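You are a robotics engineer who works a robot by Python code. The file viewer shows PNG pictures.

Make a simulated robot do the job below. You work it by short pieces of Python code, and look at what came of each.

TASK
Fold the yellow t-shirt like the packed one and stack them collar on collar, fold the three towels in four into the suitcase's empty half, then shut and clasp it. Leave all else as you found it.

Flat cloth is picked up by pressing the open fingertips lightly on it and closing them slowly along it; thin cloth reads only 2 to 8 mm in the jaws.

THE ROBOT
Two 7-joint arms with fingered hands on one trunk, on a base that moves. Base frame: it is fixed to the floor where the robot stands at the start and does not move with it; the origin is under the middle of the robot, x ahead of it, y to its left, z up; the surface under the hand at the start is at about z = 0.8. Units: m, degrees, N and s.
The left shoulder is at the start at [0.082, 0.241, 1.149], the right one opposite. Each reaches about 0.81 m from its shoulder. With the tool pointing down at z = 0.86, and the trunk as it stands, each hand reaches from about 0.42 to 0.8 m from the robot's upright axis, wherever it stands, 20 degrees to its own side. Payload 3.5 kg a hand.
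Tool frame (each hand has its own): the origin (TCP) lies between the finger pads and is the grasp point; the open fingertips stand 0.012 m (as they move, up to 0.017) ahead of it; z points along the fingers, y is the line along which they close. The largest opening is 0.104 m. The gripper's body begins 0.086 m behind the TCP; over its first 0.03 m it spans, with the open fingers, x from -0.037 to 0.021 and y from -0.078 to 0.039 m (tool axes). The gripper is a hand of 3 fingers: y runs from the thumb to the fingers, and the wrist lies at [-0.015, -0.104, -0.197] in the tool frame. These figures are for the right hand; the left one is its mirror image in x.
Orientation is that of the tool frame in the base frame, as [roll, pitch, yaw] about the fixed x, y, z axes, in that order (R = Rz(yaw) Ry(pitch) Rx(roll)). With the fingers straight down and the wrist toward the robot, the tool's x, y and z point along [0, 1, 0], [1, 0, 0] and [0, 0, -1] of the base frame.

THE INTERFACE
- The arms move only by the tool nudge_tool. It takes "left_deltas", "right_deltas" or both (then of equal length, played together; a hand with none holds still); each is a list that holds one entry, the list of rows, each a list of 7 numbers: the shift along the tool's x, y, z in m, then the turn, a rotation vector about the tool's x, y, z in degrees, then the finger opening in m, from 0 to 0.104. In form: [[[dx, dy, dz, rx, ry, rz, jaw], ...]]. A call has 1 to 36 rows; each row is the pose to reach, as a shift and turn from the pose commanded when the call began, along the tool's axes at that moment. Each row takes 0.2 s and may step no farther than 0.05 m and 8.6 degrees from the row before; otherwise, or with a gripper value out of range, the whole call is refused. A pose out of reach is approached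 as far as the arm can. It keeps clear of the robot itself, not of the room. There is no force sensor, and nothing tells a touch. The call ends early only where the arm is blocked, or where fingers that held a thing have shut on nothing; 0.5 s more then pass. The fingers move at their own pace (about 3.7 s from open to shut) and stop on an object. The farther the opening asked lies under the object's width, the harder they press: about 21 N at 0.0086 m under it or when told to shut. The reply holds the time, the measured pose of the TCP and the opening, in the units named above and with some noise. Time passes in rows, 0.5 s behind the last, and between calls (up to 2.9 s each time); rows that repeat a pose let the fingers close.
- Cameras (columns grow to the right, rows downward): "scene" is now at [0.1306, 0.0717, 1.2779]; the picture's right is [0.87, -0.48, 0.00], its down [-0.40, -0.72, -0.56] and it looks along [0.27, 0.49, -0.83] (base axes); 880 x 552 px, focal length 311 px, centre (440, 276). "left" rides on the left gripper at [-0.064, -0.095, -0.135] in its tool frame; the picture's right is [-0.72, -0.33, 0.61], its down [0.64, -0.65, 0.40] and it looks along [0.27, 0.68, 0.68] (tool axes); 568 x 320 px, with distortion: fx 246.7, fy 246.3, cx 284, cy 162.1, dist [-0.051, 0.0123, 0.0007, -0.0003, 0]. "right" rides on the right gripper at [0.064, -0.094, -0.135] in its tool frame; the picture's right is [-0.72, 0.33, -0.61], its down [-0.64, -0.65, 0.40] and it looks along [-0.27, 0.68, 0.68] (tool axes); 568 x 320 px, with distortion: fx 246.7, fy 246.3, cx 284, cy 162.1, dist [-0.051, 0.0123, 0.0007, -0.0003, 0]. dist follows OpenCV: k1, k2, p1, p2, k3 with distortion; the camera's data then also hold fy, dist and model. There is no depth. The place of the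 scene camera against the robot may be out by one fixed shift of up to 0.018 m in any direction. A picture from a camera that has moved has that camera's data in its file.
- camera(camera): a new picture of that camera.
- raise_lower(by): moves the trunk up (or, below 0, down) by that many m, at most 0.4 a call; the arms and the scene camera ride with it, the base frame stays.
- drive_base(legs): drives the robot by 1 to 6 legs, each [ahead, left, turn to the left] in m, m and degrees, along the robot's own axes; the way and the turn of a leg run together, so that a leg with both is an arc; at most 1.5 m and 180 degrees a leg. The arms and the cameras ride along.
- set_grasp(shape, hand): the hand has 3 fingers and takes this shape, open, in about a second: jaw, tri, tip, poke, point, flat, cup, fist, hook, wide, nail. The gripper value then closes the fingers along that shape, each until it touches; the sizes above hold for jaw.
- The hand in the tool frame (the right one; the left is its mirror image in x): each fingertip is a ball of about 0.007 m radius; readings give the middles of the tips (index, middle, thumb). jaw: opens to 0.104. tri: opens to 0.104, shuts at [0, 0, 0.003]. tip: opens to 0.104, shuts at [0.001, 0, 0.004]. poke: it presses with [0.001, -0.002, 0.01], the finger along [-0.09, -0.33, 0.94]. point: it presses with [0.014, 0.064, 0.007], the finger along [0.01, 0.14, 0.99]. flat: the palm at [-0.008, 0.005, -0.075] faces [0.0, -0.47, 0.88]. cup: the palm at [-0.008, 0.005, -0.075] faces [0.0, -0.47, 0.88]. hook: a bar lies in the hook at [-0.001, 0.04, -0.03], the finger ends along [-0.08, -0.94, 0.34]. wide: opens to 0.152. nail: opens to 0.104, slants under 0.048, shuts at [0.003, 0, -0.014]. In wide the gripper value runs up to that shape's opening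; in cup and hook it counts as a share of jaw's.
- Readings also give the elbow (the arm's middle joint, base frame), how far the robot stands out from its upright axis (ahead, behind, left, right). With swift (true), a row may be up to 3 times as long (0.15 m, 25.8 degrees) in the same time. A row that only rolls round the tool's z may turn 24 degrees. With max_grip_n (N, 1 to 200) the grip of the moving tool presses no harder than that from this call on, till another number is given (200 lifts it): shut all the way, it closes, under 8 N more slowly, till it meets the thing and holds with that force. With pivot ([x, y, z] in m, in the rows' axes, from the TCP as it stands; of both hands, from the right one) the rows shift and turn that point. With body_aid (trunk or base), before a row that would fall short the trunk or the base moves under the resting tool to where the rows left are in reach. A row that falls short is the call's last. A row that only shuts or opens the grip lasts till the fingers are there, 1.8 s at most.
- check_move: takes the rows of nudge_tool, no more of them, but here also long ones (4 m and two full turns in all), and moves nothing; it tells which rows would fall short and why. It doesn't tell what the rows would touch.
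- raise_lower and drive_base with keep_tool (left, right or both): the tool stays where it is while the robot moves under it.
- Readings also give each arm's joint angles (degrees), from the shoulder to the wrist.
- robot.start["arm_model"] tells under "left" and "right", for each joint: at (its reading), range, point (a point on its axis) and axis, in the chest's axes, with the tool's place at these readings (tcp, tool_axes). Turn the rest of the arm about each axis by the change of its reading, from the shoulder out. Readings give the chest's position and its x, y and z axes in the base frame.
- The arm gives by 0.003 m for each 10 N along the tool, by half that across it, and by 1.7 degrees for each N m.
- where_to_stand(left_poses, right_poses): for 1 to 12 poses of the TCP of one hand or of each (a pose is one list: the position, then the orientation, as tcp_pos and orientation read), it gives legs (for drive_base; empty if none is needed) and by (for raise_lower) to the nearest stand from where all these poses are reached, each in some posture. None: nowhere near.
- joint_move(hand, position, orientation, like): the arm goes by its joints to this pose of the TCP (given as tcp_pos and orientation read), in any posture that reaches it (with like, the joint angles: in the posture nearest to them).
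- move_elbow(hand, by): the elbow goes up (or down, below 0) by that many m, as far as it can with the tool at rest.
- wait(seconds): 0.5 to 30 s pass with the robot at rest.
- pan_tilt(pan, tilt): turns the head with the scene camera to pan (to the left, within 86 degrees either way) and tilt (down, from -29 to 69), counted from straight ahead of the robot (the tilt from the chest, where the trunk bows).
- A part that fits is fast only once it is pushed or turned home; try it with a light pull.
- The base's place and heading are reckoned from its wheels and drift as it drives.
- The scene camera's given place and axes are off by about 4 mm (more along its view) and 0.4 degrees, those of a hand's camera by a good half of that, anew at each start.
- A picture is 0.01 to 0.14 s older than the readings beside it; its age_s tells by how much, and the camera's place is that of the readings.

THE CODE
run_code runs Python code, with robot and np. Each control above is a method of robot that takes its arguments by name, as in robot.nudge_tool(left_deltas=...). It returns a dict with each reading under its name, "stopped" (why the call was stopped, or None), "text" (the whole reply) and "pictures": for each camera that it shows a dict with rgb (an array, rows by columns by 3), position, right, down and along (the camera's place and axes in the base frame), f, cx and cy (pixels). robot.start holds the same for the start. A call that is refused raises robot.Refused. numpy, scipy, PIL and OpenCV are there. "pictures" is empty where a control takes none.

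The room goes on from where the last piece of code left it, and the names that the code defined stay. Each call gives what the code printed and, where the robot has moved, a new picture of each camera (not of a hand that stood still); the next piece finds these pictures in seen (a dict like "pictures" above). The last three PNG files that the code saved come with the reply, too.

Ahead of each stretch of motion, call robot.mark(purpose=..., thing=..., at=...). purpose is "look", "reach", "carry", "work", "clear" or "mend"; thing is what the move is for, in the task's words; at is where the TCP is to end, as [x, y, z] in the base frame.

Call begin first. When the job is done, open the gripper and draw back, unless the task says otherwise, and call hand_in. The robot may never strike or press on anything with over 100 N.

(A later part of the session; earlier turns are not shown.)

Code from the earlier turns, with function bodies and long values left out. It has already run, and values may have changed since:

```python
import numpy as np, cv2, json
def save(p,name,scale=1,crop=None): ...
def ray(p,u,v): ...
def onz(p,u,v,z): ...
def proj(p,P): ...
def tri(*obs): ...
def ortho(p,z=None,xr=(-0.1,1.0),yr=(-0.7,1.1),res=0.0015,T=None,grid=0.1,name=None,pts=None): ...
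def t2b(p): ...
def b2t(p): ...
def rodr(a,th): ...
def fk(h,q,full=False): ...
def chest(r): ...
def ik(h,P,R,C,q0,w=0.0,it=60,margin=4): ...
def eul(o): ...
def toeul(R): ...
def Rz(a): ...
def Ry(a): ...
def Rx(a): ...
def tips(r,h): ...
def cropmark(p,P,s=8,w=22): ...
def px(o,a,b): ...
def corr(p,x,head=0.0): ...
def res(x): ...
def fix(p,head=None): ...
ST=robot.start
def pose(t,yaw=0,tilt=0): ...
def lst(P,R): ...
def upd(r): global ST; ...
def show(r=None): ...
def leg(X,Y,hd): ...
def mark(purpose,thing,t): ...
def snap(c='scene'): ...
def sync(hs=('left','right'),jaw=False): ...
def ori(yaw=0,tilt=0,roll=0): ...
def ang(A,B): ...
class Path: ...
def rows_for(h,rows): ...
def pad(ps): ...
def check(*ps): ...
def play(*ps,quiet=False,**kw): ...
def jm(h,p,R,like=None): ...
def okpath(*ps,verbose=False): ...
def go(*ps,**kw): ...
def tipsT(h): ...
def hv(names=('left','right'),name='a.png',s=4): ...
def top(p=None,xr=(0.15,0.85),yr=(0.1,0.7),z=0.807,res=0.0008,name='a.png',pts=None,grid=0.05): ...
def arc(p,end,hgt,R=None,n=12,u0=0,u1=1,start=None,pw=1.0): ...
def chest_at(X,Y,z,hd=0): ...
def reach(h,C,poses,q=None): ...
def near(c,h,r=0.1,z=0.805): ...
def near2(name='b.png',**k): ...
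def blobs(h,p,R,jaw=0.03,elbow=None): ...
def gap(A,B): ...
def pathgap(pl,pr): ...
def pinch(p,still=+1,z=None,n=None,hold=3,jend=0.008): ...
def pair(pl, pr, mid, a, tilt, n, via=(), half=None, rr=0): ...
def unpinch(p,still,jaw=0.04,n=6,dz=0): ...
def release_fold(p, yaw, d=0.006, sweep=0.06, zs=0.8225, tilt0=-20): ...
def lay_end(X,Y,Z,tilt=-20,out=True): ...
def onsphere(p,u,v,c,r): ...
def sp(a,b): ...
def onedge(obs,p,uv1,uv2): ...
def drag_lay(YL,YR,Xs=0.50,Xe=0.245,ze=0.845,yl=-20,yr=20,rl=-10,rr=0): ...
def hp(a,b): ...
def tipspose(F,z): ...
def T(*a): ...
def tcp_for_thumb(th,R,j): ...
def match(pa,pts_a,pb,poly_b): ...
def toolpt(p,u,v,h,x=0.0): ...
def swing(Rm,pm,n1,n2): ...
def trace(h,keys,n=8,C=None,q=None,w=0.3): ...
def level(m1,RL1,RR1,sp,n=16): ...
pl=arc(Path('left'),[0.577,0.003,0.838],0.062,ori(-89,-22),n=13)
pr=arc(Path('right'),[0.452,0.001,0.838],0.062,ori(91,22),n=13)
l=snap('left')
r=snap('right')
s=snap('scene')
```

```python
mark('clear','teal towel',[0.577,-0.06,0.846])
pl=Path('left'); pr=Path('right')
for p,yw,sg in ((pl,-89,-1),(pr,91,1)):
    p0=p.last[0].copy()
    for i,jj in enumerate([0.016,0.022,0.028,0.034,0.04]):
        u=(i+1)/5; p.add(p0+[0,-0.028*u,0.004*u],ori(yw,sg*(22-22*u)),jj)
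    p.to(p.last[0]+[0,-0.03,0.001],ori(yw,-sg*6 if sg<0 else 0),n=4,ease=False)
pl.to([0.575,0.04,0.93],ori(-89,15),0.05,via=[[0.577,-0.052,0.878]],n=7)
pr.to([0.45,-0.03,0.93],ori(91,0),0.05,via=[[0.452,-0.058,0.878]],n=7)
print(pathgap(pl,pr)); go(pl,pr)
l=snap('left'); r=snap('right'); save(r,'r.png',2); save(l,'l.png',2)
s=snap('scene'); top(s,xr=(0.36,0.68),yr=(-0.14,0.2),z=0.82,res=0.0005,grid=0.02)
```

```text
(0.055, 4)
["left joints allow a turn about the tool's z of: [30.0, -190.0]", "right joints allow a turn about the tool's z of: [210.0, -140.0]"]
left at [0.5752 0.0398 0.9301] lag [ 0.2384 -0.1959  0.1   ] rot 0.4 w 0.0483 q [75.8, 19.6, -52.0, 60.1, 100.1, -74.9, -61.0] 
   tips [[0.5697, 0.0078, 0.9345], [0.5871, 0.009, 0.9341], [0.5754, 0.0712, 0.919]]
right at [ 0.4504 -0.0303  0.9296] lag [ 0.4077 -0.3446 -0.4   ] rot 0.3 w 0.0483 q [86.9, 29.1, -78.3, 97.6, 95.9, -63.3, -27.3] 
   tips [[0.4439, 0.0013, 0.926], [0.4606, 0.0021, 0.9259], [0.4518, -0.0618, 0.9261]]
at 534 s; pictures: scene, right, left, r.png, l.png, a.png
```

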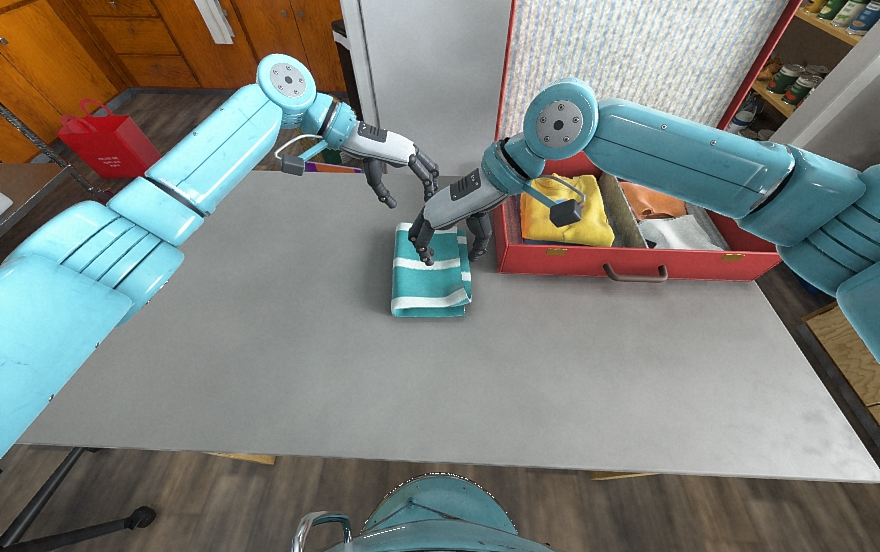

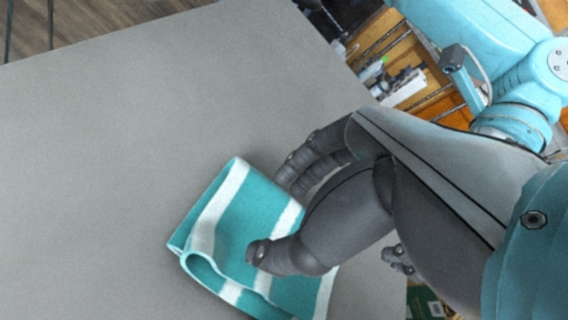

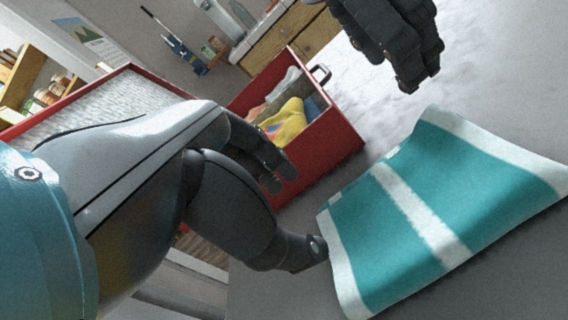

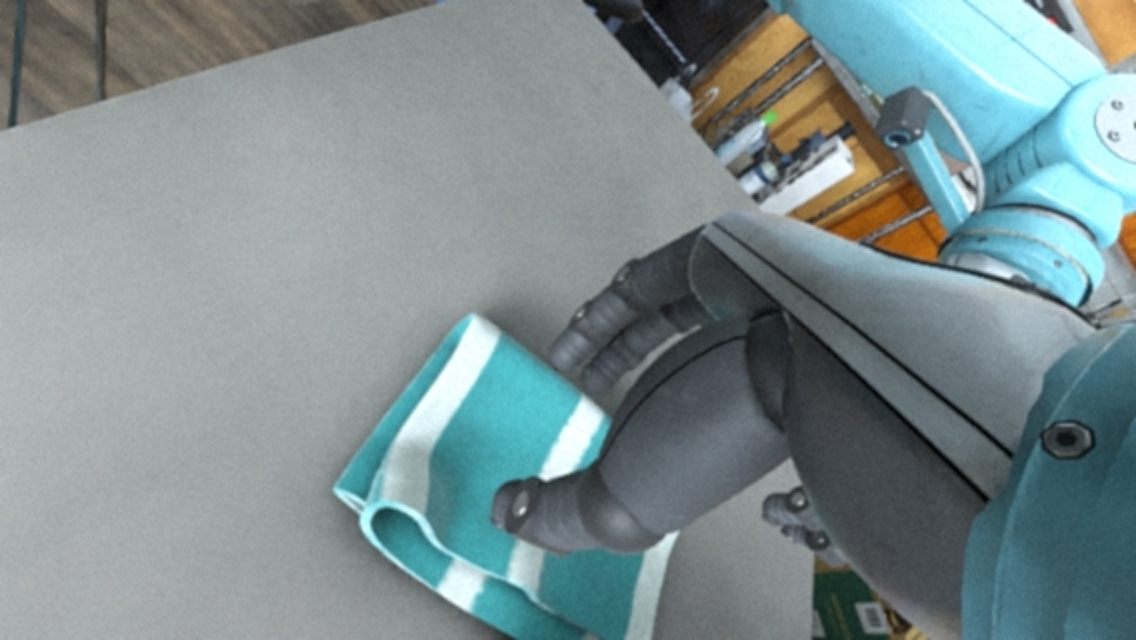

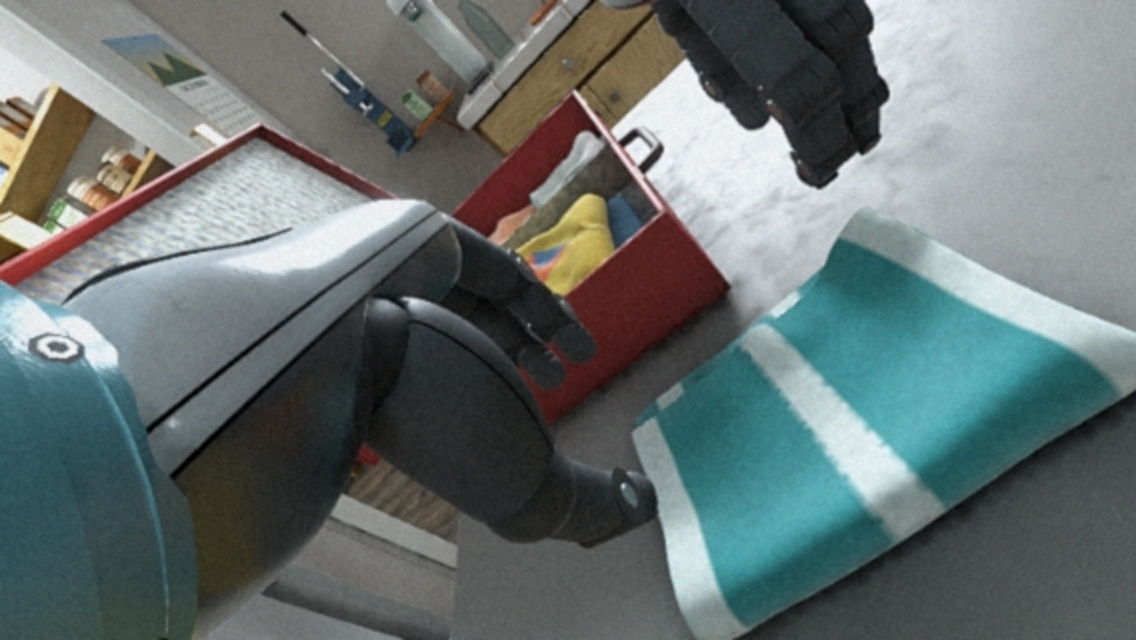

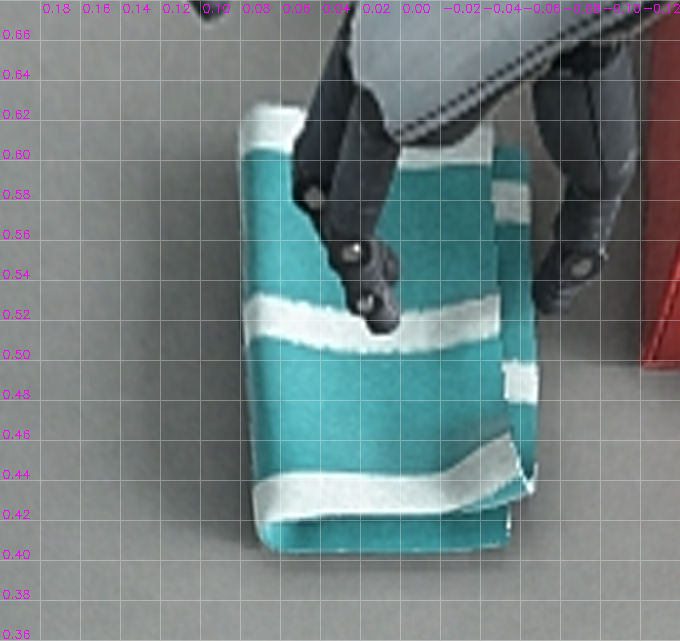

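```python
def tcp_for_fing(f,R,j):
    Rt=np.array([b2t(R[:,i]) for i in range(3)]).T
    return np.array(f)-Rt@np.array([0,(j/2+0.007),0.004])
j=0.05
RL=ori(-87,26); RR=ori(93,-26)
thL=np.array([0.572,0.084,0.8125]); fR=np.array([0.455,0.078,0.8125])
mark('reach','teal towel',tcp_for_thumb(thL,RL,j))
pl=Path('left').to(tcp_for_thumb(thL,RL,j),RL,j,via=[tcp_for_thumb(thL+[0,0.012,0.045],RL,j),tcp_for_thumb(thL+[0,0.008,0.01],RL,j)],n=12)
pr=Path('right').to(tcp_for_fing(fR,RR,j),RR,j,via=[tcp_for_fing(fR+[0,0.006,0.06],RR,j),tcp_for_fing(fR+[0,0.008,0.01],RR,j)],n=12)
print(pathgap(pl,pr)); go(pl,pr)
l=snap('left'); r=snap('right'); save(r,'r.png',2); save(l,'l.png',2)
s=snap('scene'); save(s,'s.png',6,crop=(330,190,510,340))
```

```text
(0.05, 10)
["left joints allow a turn about the tool's z of: [10.0, -70.0]", "right joints allow a turn about the tool's z of: [110.0, -30.0]"]
left at [0.5739 0.0552 0.8282] lag [ 0.388  -0.7459 -0.794 ] rot 0.3 w 0.0483 q [62.9, 17.5, -44.5, 47.5, 106.0, -70.9, -83.5] 
   tips [[0.5693, 0.0245, 0.8386], [0.5867, 0.0261, 0.8381], [0.5731, 0.0839, 0.8113]]
right at [0.4559 0.0509 0.8299] lag [-0.4863 -0.1248 -0.2231] rot 0.2 w 0.0483 q [87.9, -4.0, -93.6, 65.7, 84.8, -72.5, -23.4] 
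   tips [[0.4486, 0.0776, 0.8128], [0.4653, 0.0788, 0.8125], [0.4583, 0.0211, 0.8405]]
at 536 s; pictures: scene, right, left, r.png, l.png, s.png
```

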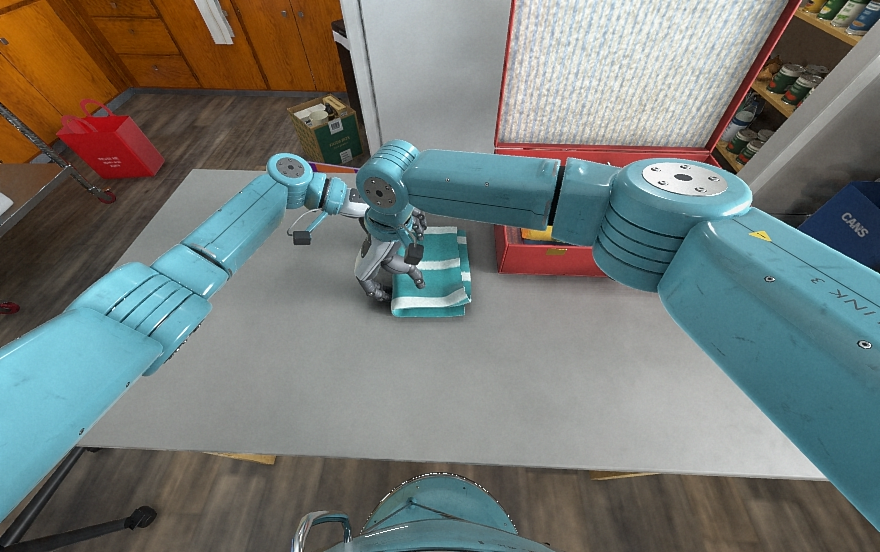

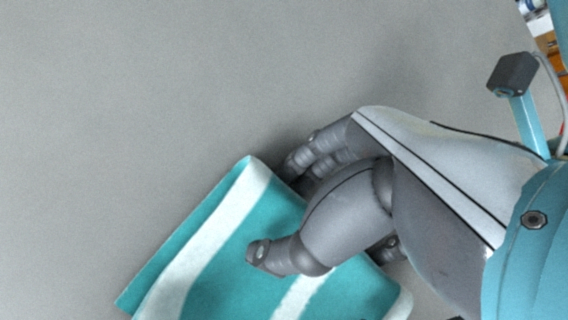

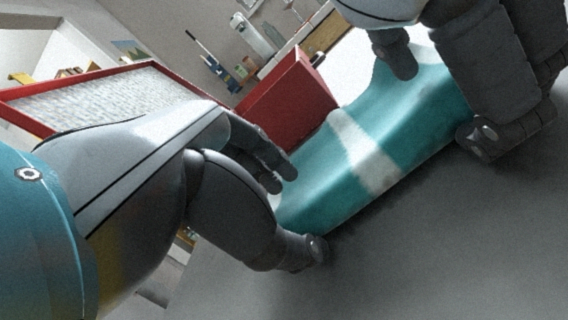

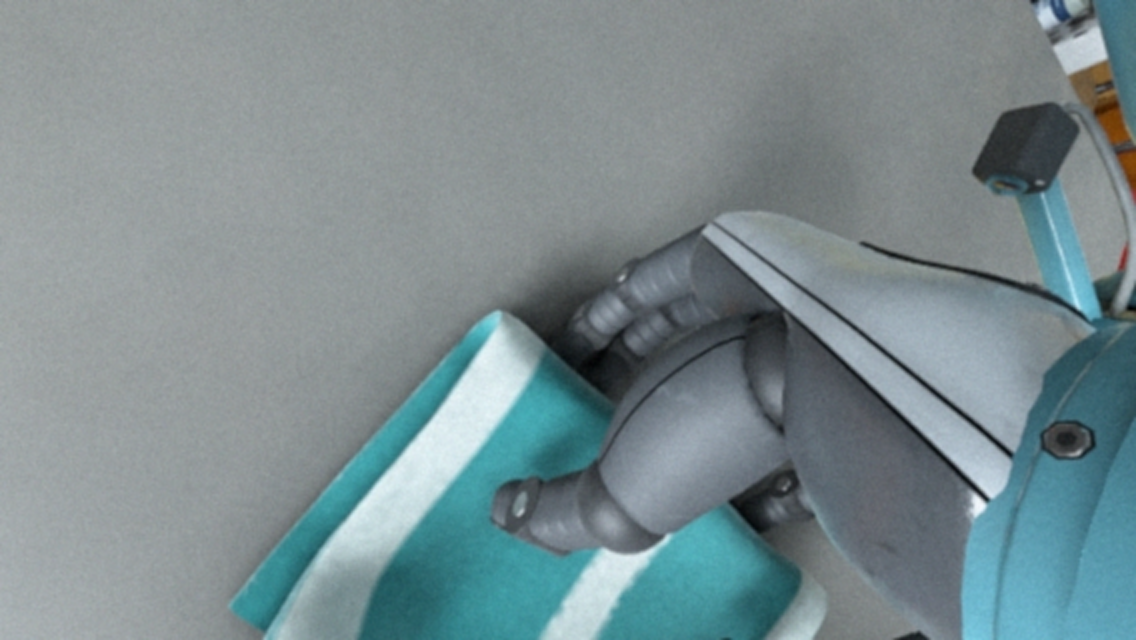

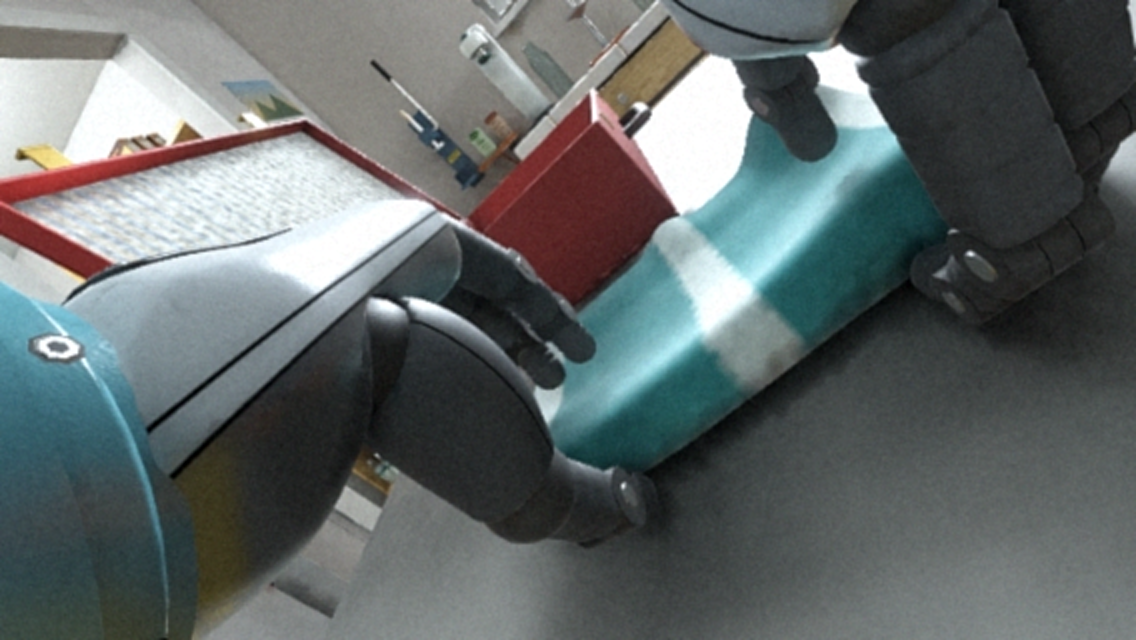

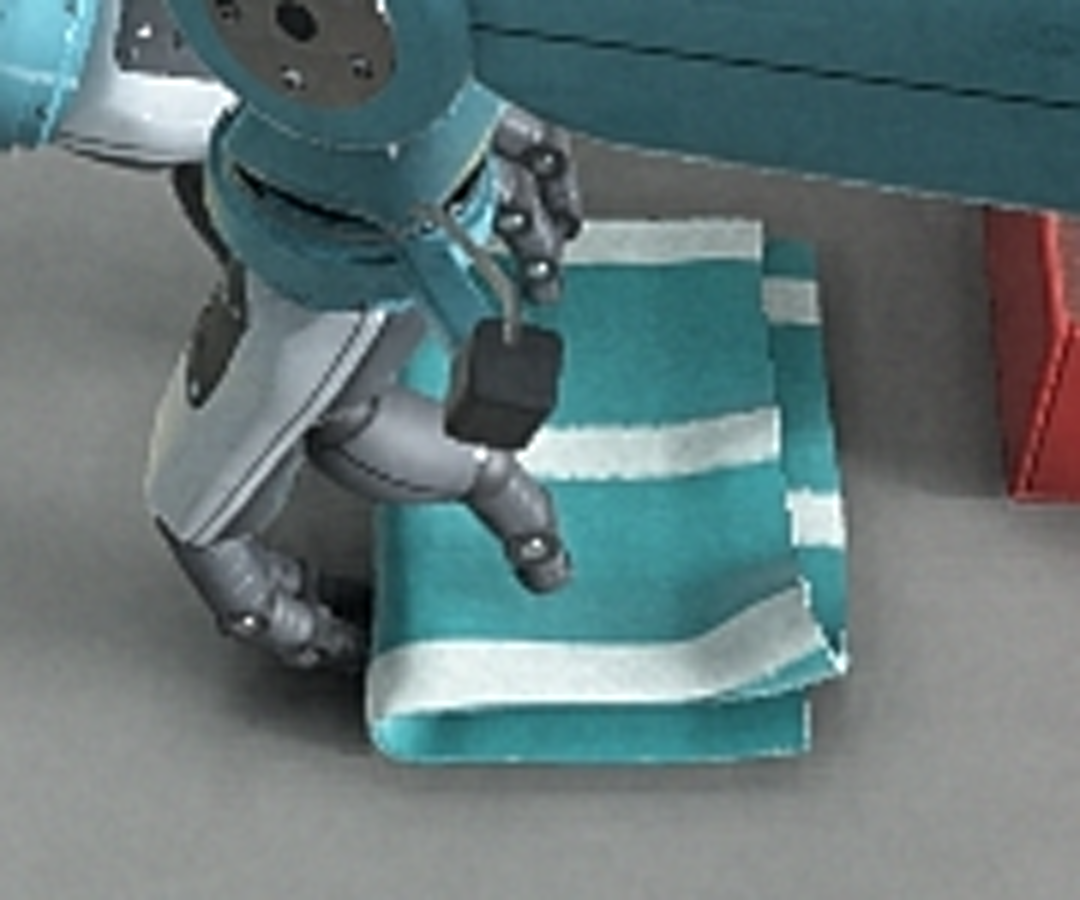

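```python
pl=Path('left'); pr=Path('right')
js=[0.044,0.038,0.032,0.026,0.020,0.015,0.0,0.0]; eff=[0.044,0.038,0.032,0.026,0.020,0.015,0.012,0.010]
for i,(jj,e) in enumerate(zip(js,eff)):
    u=min(1,(i+1)/4); tl=26+6*max(0,(i-3)/4)
    R=ori(-87,tl); pl.add(tcp_for_thumb(thL+[0.001*u,-0.015*u,0],R,e),R,jj)
    R=ori(93,-tl); pr.add(tcp_for_fing(fR+[0.001*u,-0.015*u,0],R,e),R,jj)
pl.hold(2); pr.hold(2); print(pathgap(pl,pr)); go(pl,pr)
l=snap('left'); r=snap('right'); save(r,'r.png',2); save(l,'l.png',2)
s=snap('scene'); save(s,'s.png',6,crop=(330,190,510,340))
```

```text
(0.051, 7)
["left joints allow a turn about the tool's z of: [10.0, -50.0]", "right joints allow a turn about the tool's z of: [100.0, -20.0]"]
left at [0.5738 0.0589 0.8221] lag [ 0.3282 -0.8433  0.8559] rot 0.1 w 0.008 q [61.7, 16.0, -40.5, 41.2, 110.3, -73.6, -91.4] 
   tips [[0.5702, 0.0486, 0.8235], [0.5854, 0.0498, 0.8248], [0.5716, 0.0671, 0.8128]]
right at [0.4563 0.0555 0.8225] lag [-0.1479  0.5858  0.2488] rot 0.1 w 0.0 q [87.0, -10.2, -94.0, 57.7, 82.3, -77.4, -24.5] 
   tips [[0.4506, 0.0562, 0.8166], [0.4683, 0.0577, 0.8153], [0.4573, 0.0394, 0.828]]
at 539 s; pictures: scene, right, left, r.png, l.png, s.png
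```

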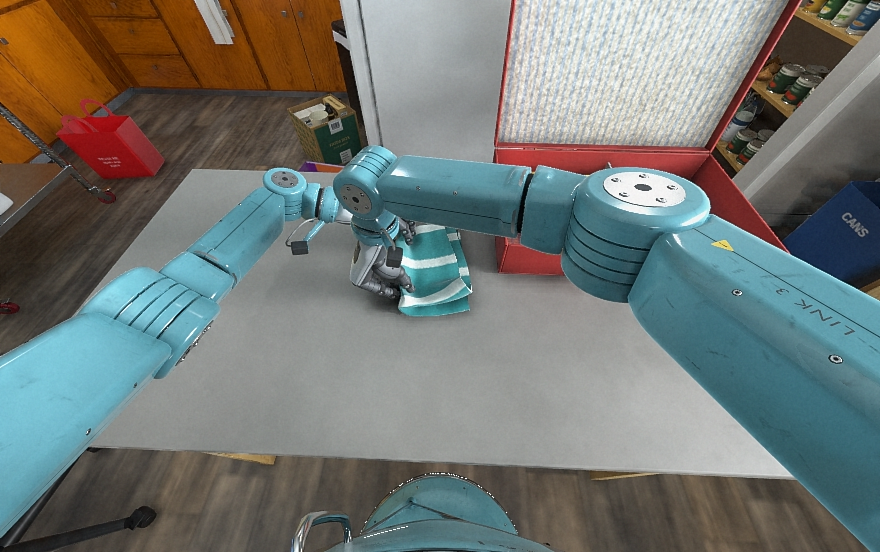

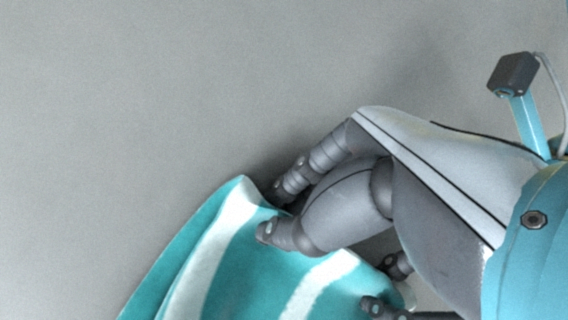

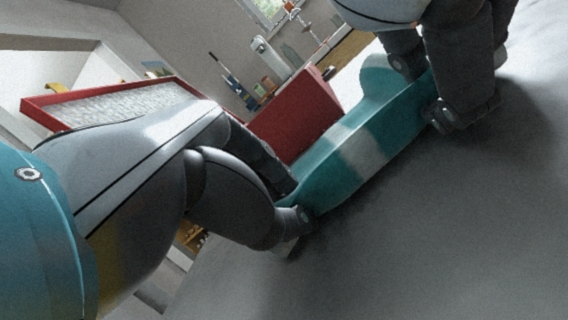

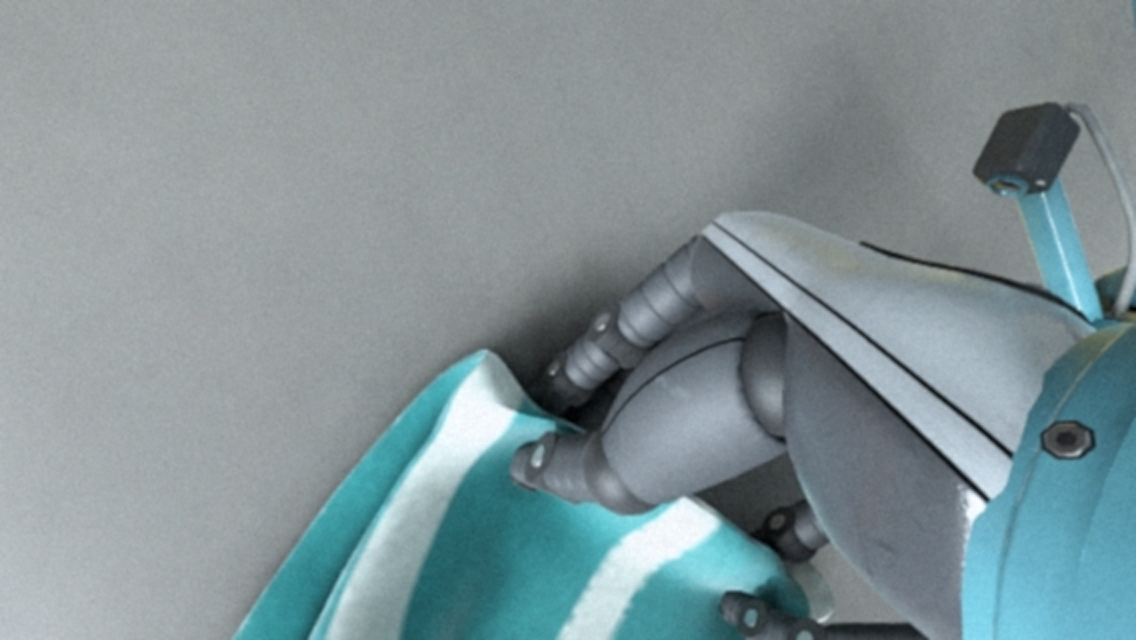

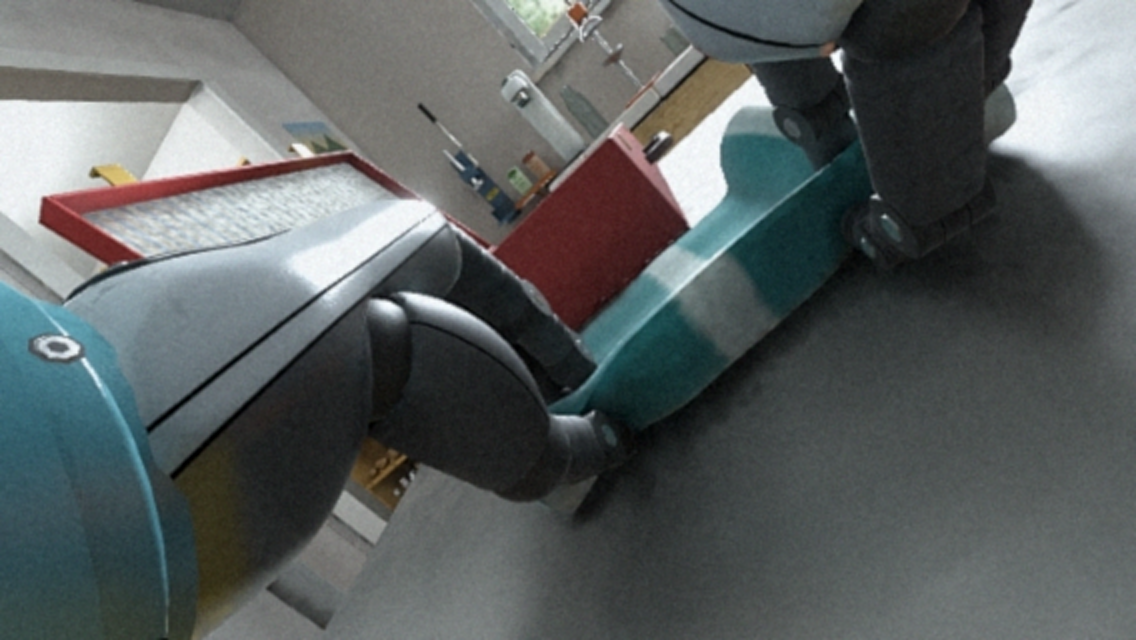

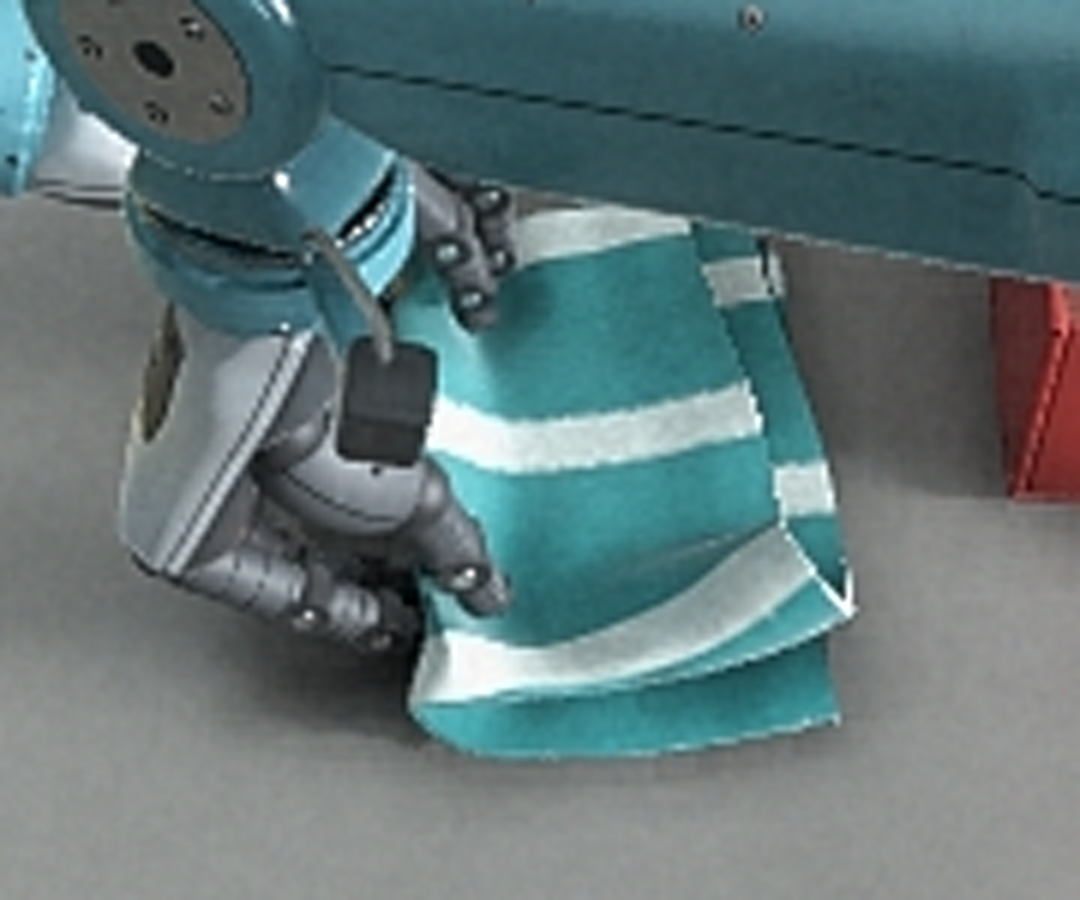

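```python
for X,Y,z,hd in [(-0.02,-0.42,1.16,-15),(-0.01,-0.44,1.16,-15),(-0.01,-0.44,1.12,-15)]:
    C=chest_at(X,Y,z,hd); print(X,Y,z,hd)
    reach('left',C,[([0.717,-0.53,1.02],ori(-89,25)),([0.717,-0.435,0.866],ori(-89,25)),([0.717,-0.455,0.875],ori(-89,10))])
    reach('right',C,[([0.60,-0.53,1.02],ori(91,-20)),([0.60,-0.435,0.866],ori(91,-25)),([0.60,-0.455,0.875],ori(91,-10))])
mark('carry','teal towel',[0.574,0.0,1.06])
pl=Path('left').to([0.5745,0.02,1.06],ori(-87,26),via=[[0.574,0.052,0.86],[0.574,0.03,0.94]],n=14)
pr=Path('right').to([0.456,0.017,1.06],ori(93,-14),via=[[0.456,0.049,0.86],[0.456,0.027,0.94]],n=14)
print(pathgap(pl,pr)); go(pl,pr)
l=snap('left'); r=snap('right'); save(r,'r.png',2); save(l,'l.png',2)
```

```text
-0.02 -0.42 1.16 -15
left [ 0.717 -0.53   1.02 ] [ 91.   8. -40.  22.  98. -74. -72.] err 0.041 elbow [ 0.42 -0.26  1.13]
left [ 0.717 -0.435  0.866] [ 75.  16. -33.  23.  98. -75. -89.] err 0.045 elbow [ 0.41 -0.22  1.06]
left [ 0.717 -0.455  0.875] [ 81.  12. -42.  23.  87. -74. -78.] err 0.043 elbow [ 0.41 -0.24  1.08]
right [ 0.6  -0.53  1.02] [107. -19. -75.   6.  94. -92. -76.] err 0.059 elbow [ 0.29 -0.62  1.2 ]
right [ 0.6   -0.435  0.866] [ 91. -19. -80.   6.  85. -78. -68.] err 0.186 elbow [ 0.29 -0.62  1.12]
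right [ 0.6   -0.455  0.875] [ 90. -19. -70.   6.  91. -76. -78.] err 0.102 elbow [ 0.29 -0.63  1.12]
-0.01 -0.44 1.16 -15
left [ 0.717 -0.53   1.02 ] [ 97.   5. -37.   6.  97. -78. -81.] err 0.026 elbow [ 0.43 -0.3   1.17]
left [ 0.717 -0.435  0.866] [ 82.  13. -29.   6.  95. -79. -98.] err 0.034 elbow [ 0.43 -0.25  1.09]
left [ 0.717 -0.455  0.875] [ 87.   8. -37.   6.  85. -76. -88.] err 0.030 elbow [ 0.43 -0.28  1.11]
right [ 0.6  -0.53  1.02] [109. -19. -90.  16. 111. -87. -70.] err 0.037 elbow [ 0.3  -0.64  1.2 ]
right [ 0.6   -0.435  0.866] [ 91. -19. -88.  32.  90. -71. -54.] err 0.075 elbow [ 0.3  -0.64  1.12]
right [ 0.6   -0.455  0.875] [ 93. -19. -94.  23. 114. -68. -70.] err 0.045 elbow [ 0.3  -0.64  1.12]
-0.01 -0.44 1.12 -15
left [ 0.717 -0.53   1.02 ] [ 97.   9. -35.  21.  95. -79. -70.] err 0.018 elbow [ 0.44 -0.28  1.12]
left [ 0.717 -0.435  0.866] [ 81.  17. -26.  21.  92. -81. -87.] err 0.016 elbow [ 0.44 -0.23  1.04]
left [ 0.717 -0.455  0.875] [ 87.  12. -35.  21.  82. -80. -77.] err 0.015 elbow [ 0.44 -0.26  1.06]
right [ 0.6  -0.53  1.02] [113. -19. -74.   9.  96. -95. -71.] err 0.057 elbow [ 0.31 -0.65  1.18]
right [ 0.6   -0.435  0.866] [ 97. -19. -80.   9.  87. -81. -63.] err 0.187 elbow [ 0.32 -0.65  1.1 ]
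right [ 0.6   -0.455  0.875] [ 96. -19. -71.   9.  93. -79. -73.] err 0.103 elbow [ 0.32 -0.65  1.1 ]
(0.052, 0)
["left joints allow a turn about the tool's z of: [30.0, -80.0]", "right joints allow a turn about the tool's z of: [150.0, -50.0]"]
left at [0.5739 0.0186 1.0602] lag [-0.5776 -1.378   0.2   ] rot 0.1 w 0.0042 q [82.4, 20.3, -45.5, 65.2, 106.3, -75.3, -51.3] 
   tips [[0.5708, 0.0095, 1.06], [0.5849, 0.0094, 1.0602], [0.5729, 0.0276, 1.0525]]
right at [0.4561 0.0166 1.0608] lag [ 0.0781 -0.4059  0.8   ] rot 0.2 w 0.0 q [103.4, 8.9, -71.3, 79.5, 98.6, -88.1, -20.6] 
   tips [[0.4488, 0.0197, 1.0548], [0.4671, 0.0216, 1.0544], [0.4576, 0.0021, 1.0606]]
at 543 s; pictures: scene, right, left, r.png, l.png
```

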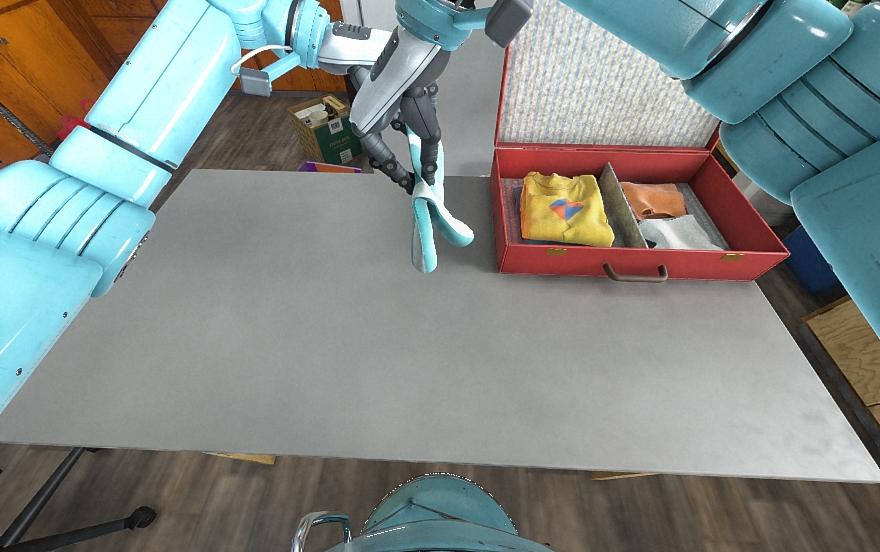

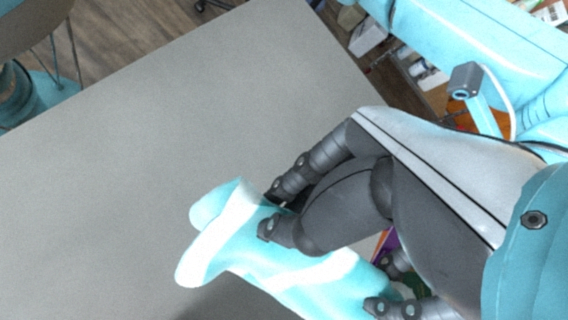

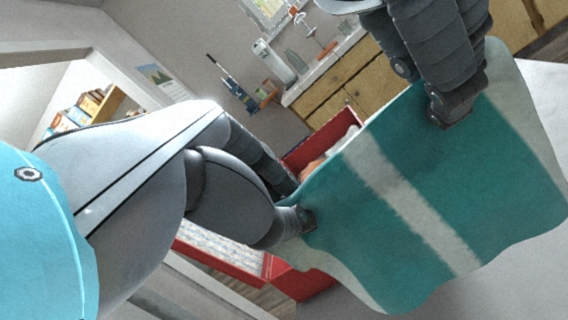

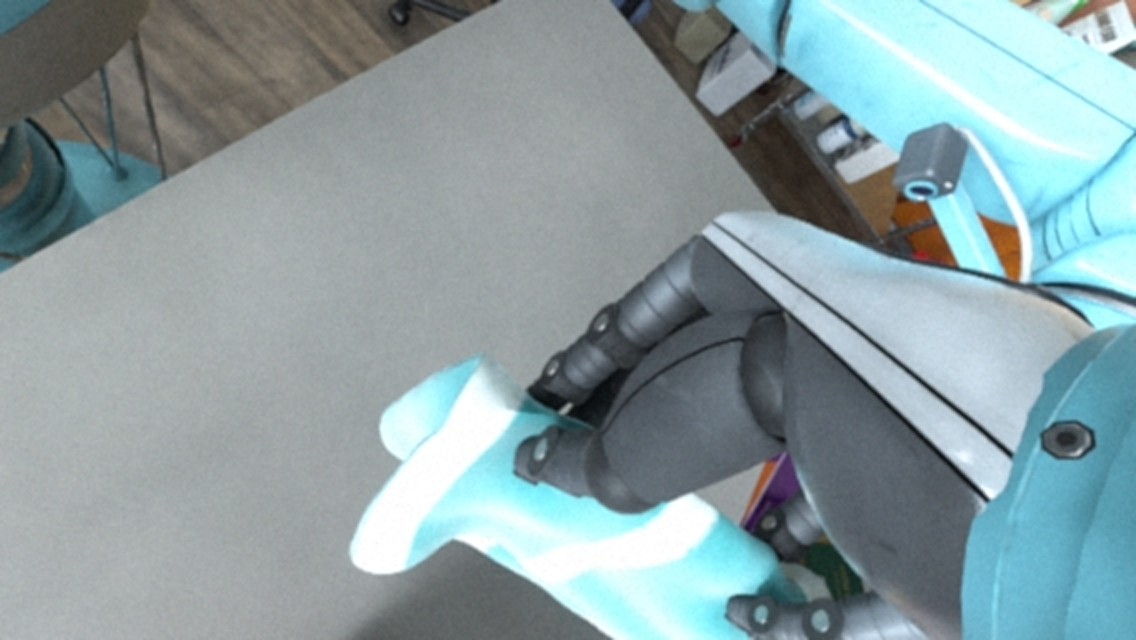

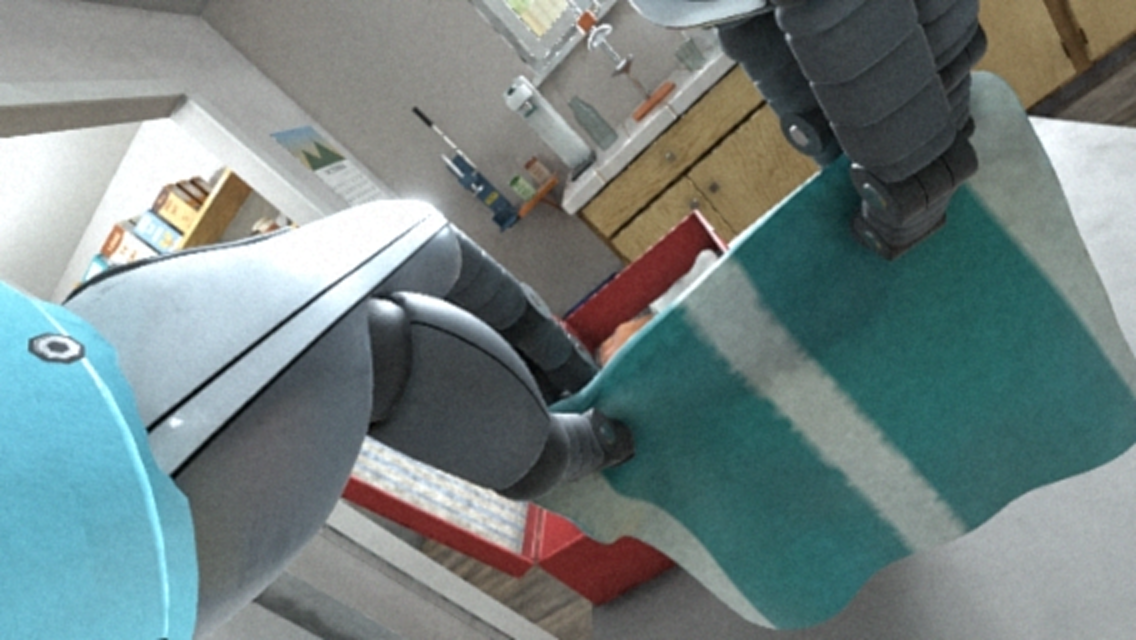

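```python
def stance_err(X,Y,z,hd,rl=0,Xr=0.58):
    C=chest_at(X,Y,z,hd); out=[]
    for h,ps in (('left',[([Xr+0.118,-0.53,1.02],ori(-89,20,rl)),([Xr+0.118,-0.435,0.866],ori(-89,22,rl)),([Xr+0.118,-0.455,0.875],ori(-89,8,rl))]),
                 ('right',[([Xr,-0.53,1.02],ori(91,-8,-rl)),([Xr,-0.435,0.866],ori(91,-15,-rl)),([Xr,-0.455,0.875],ori(91,-3,-rl))])):
        q=ST[h+'_joint angles']; es=[]; q4=[]
        for p,R in ps:
            q,e,el=ik(h,t2b(p),R,C,q,w=0.0,it=40); es.append(e); q4.append(q[3])
        out.append((round(max(es),3),round(min(q4))))
    return out
for rl in (0,12):
  for z in (1.16,1.11):
    for Y,hd in ((-0.36,-15),(-0.38,-10),(-0.40,-5),(-0.42,0),(-0.44,-5),(-0.34,-20)):
        print(rl,z,Y,hd,stance_err(-0.005,Y,z,hd,rl))
```

```text
0 1.16 -0.36 -15 [(np.float64(0.03), 6), (np.float64(0.039), 6)]
0 1.16 -0.38 -10 [(np.float64(0.044), 6), (np.float64(0.002), 12)]
0 1.16 -0.4 -5 [(np.float64(0.06), 6), (np.float64(0.0), 37)]
0 1.16 -0.42 0 [(np.float64(0.075), 6), (np.float64(0.0), 49)]
0 1.16 -0.44 -5 [(np.float64(0.048), 6), (np.float64(0.0), 21)]
0 1.16 -0.34 -20 [(np.float64(0.016), 6), (np.float64(0.032), 22)]
0 1.11 -0.36 -15 [(np.float64(0.019), 6), (np.float64(0.003), 11)]
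0 1.11 -0.38 -10 [(np.float64(0.033), 6), (np.float64(0.0), 37)]
0 1.11 -0.4 -5 [(np.float64(0.048), 6), (np.float64(0.0), 49)]
0 1.11 -0.42 0 [(np.float64(0.064), 6), (np.float64(0.0), 58)]
0 1.11 -0.44 -5 [(np.float64(0.037), 6), (np.float64(0.0), 40)]
0 1.11 -0.34 -20 [(np.float64(0.016), 6), (np.float64(0.022), 12)]
12 1.16 -0.36 -15 [(np.float64(0.0), 31), (np.float64(0.0), 42)]
12 1.16 -0.38 -10 [(np.float64(0.01), 6), (np.float64(0.0), 53)]
12 1.16 -0.4 -5 [(np.float64(0.023), 6), (np.float64(0.0), 61)]
12 1.16 -0.42 0 [(np.float64(0.04), 6), (np.float64(0.0), 68)]
12 1.16 -0.44 -5 [(np.float64(0.012), 6), (np.float64(0.0), 54)]
12 1.16 -0.34 -20 [(np.float64(0.0), 43), (np.float64(0.0), 24)]
12 1.11 -0.36 -15 [(np.float64(0.0), 41), (np.float64(0.0), 53)]
12 1.11 -0.38 -10 [(np.float64(0.0), 25), (np.float64(0.0), 61)]
12 1.11 -0.4 -5 [(np.float64(0.012), 6), (np.float64(0.0), 69)]
12 1.11 -0.42 0 [(np.float64(0.029), 6), (np.float64(0.0), 75)]
12 1.11 -0.44 -5 [(np.float64(0.0), 18), (np.float64(0.0), 63)]
12 1.11 -0.34 -20 [(np.float64(0.0), 50), (np.float64(0.0), 40)]
at 543 s; pictures: none, as the robot has not moved
```

```python
mark('carry','teal towel',[0.698,-0.53,1.04])
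r=robot.drive_base(legs=[leg(-0.006,-0.355,-16)]); upd(r)
r=robot.raise_lower(by=-0.045,keep_tool='both'); upd(r); show(); sync()
s=snap('scene'); save(s,'s.png',1.5); l=snap('left'); r=snap('right')
```

```text
left t [ 0.5717 -0.488   1.0605] o [154.0, -0.2, 9.5] w 0.0038 q [88.6, 21.5, -44.4, 69.4, 106.7, -76.8, -44.7]
right t [ 0.4578 -0.4562  1.0605] o [-166.2, 0.0, -170.3] w 0.0 q [110.1, 8.0, -67.8, 79.2, 101.3, -92.2, -17.9]
t= 546.8 base [-0.0092 -0.3497] 6.4 chest [ 0.0667 -0.3725  1.1137] pitch 12.3 [-0.207, 0.547] [0.65, 0.24, 0.41, 0.33]
at 548 s; pictures: scene, right, left, s.png
```

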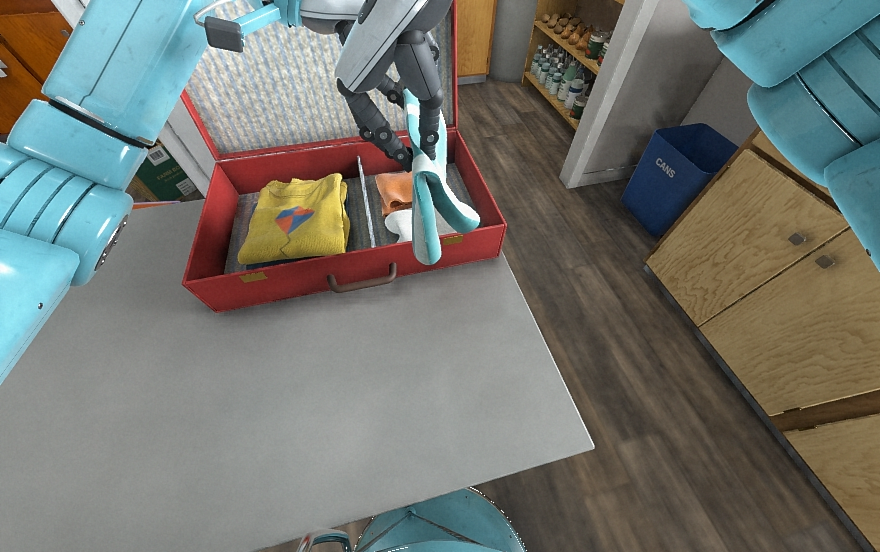

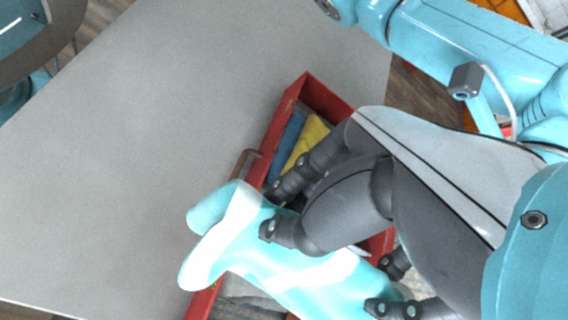

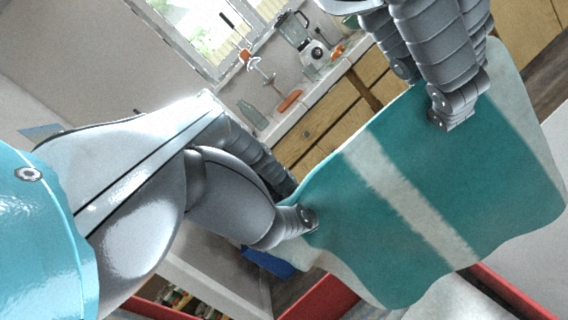

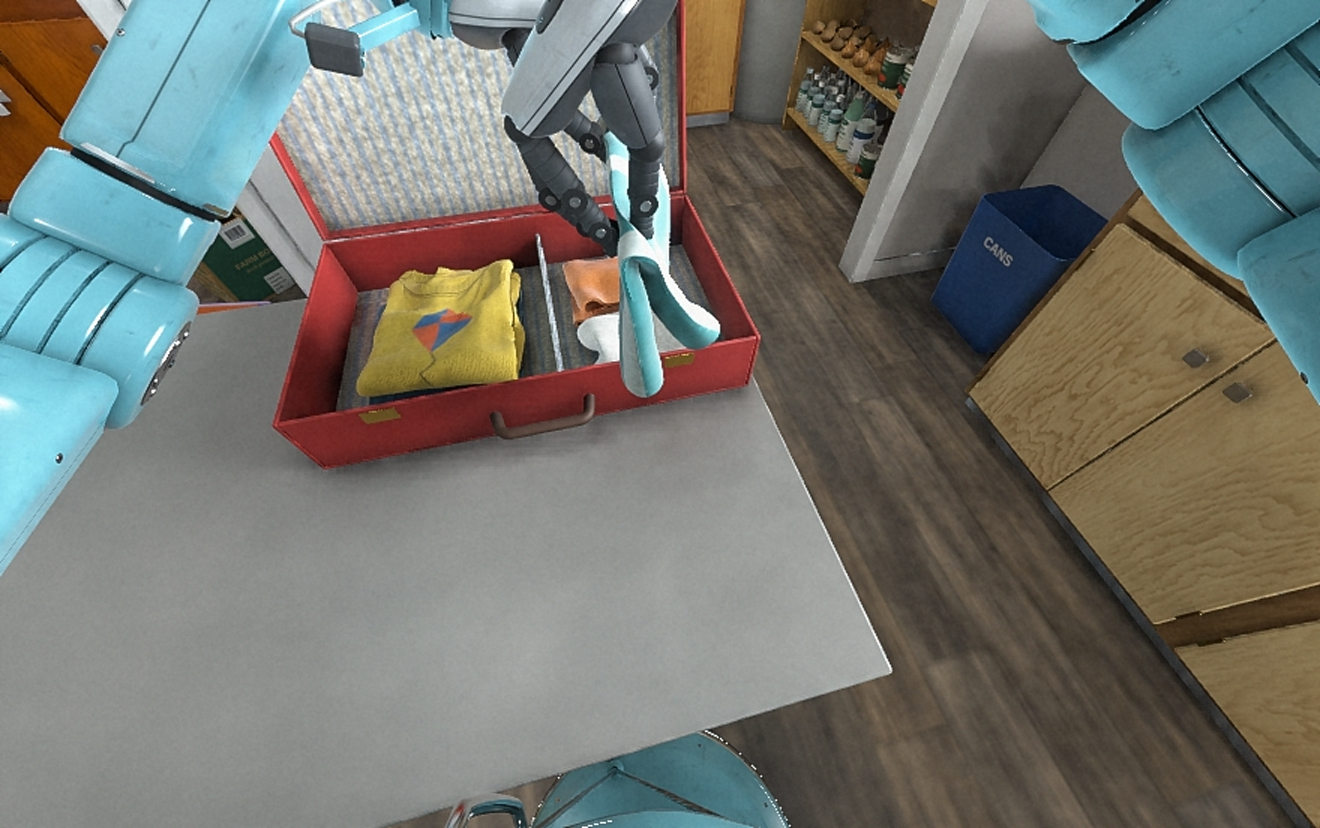

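```python
for n_,uv in dict(FL=(182.5,284.5),FR=(506.5,224),BR=(458,130),BL=(217,160)).items(): print(n_,b2t(onz(s,*uv,0.884)).round(4))
print('divider',b2t(onz(s,359,157,0.865)).round(3),b2t(onz(s,373,246,0.865)).round(3))
print('table corner',b2t(onz(s,594,448,0.802)).round(3))
print('bottom half near end',T((s,428,262),(r,190,222)),T((s,428,262),(l,565,222)))
print('top half near end',T((s,474,228),(r,185,285)))
print('yellow collar/hem',[b2t(onz(s,*uv,0.85)).round(3) for uv in [(270,180),(342,173),(238,262),(346,252)]])
```

```text
FL [ 0.5125 -0.1283  0.884 ]
FR [ 0.4937 -0.6087  0.884 ]
BR [ 0.7798 -0.621   0.884 ]
BL [ 0.8096 -0.1412  0.884 ]
divider [ 0.772 -0.406  0.865] [ 0.525 -0.394  0.865]
table corner [ 0.173 -0.604  0.802]
bottom half near end (array([ 0.4339, -0.4664,  0.9082]), ([0.004072848922628189, 0.004072848922628074],)) (array([ 0.436 , -0.457 ,  0.9038]), ([0.006863742759034866, 0.006863742759034935],))
top half near end (array([ 0.4462, -0.5296,  0.945 ]), ([0.00026621104728229714, 0.00026621104728237076],))
yellow collar/hem [array([ 0.768, -0.225,  0.85 ]), array([ 0.75 , -0.365,  0.85 ]), array([ 0.566, -0.18 ,  0.85 ]), array([ 0.538, -0.349,  0.85 ])]
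at 548 s; pictures: none, as the robot has not moved
```

```python
mark('carry','teal towel',[0.697,-0.448,0.868])
dL=np.array([0.118,-0.005,0])
P=[np.array(v) for v in ([0.56,-0.53,1.05],[0.58,-0.548,1.02],[0.58,-0.545,0.985],[0.579,-0.512,0.955],[0.579,-0.472,0.915],[0.579,-0.445,0.870])]
pr=Path('right').to(P[2],ori(88,-6,-10),via=P[:2],n=11).to(P[5],ori(88,-20,-10),via=P[3:5],n=13)
pl=Path('left').to(P[2]+dL,ori(-92,16,10),via=[p+dL for p in P[:2]],n=11).to(P[5]+dL,ori(-92,24,10),via=[p+dL for p in P[3:5]],n=13)
print([round(float(np.linalg.norm(a[0]-b[0])),3) for a,b in zip(pl.rows,pr.rows)])
print(pathgap(pl,pr)); go(pl,pr)
s=snap('scene'); save(s,'s.png',5,crop=(330,100,530,270)); l=snap('left'); r=snap('right'); save(r,'r.png',2); save(l,'l.png',2)
```

```text
[0.118, 0.119, 0.12, 0.12, 0.121, 0.121, 0.12, 0.119, 0.118, 0.118, 0.118, 0.118, 0.118, 0.118, 0.118, 0.118, 0.118, 0.118, 0.118, 0.118, 0.118, 0.118, 0.118, 0.118]
(0.048, 23)
24 rows: left hand would fall short: row 7, 8, 9, 10, 11 (row 7: the arm is stretched; short by 0.02 m and 2.0 degrees; another posture of the arm reaches the last pose; with body_aid the robot looks for a place from which the rows are in reach)
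Traceback (most recent call last):
  File "code191", line 7, in <module>
    print(pathgap(pl,pr)); go(pl,pr)
                           ~~^^^^^^^
  File "code16", line 10, in go
    if not okpath(*ps): raise RuntimeError('not played')
                        ^^^^^^^^^^^^^^^^^^^^^^^^^^^^^^^^
RuntimeError: not played
at 548 s; pictures: scene
```

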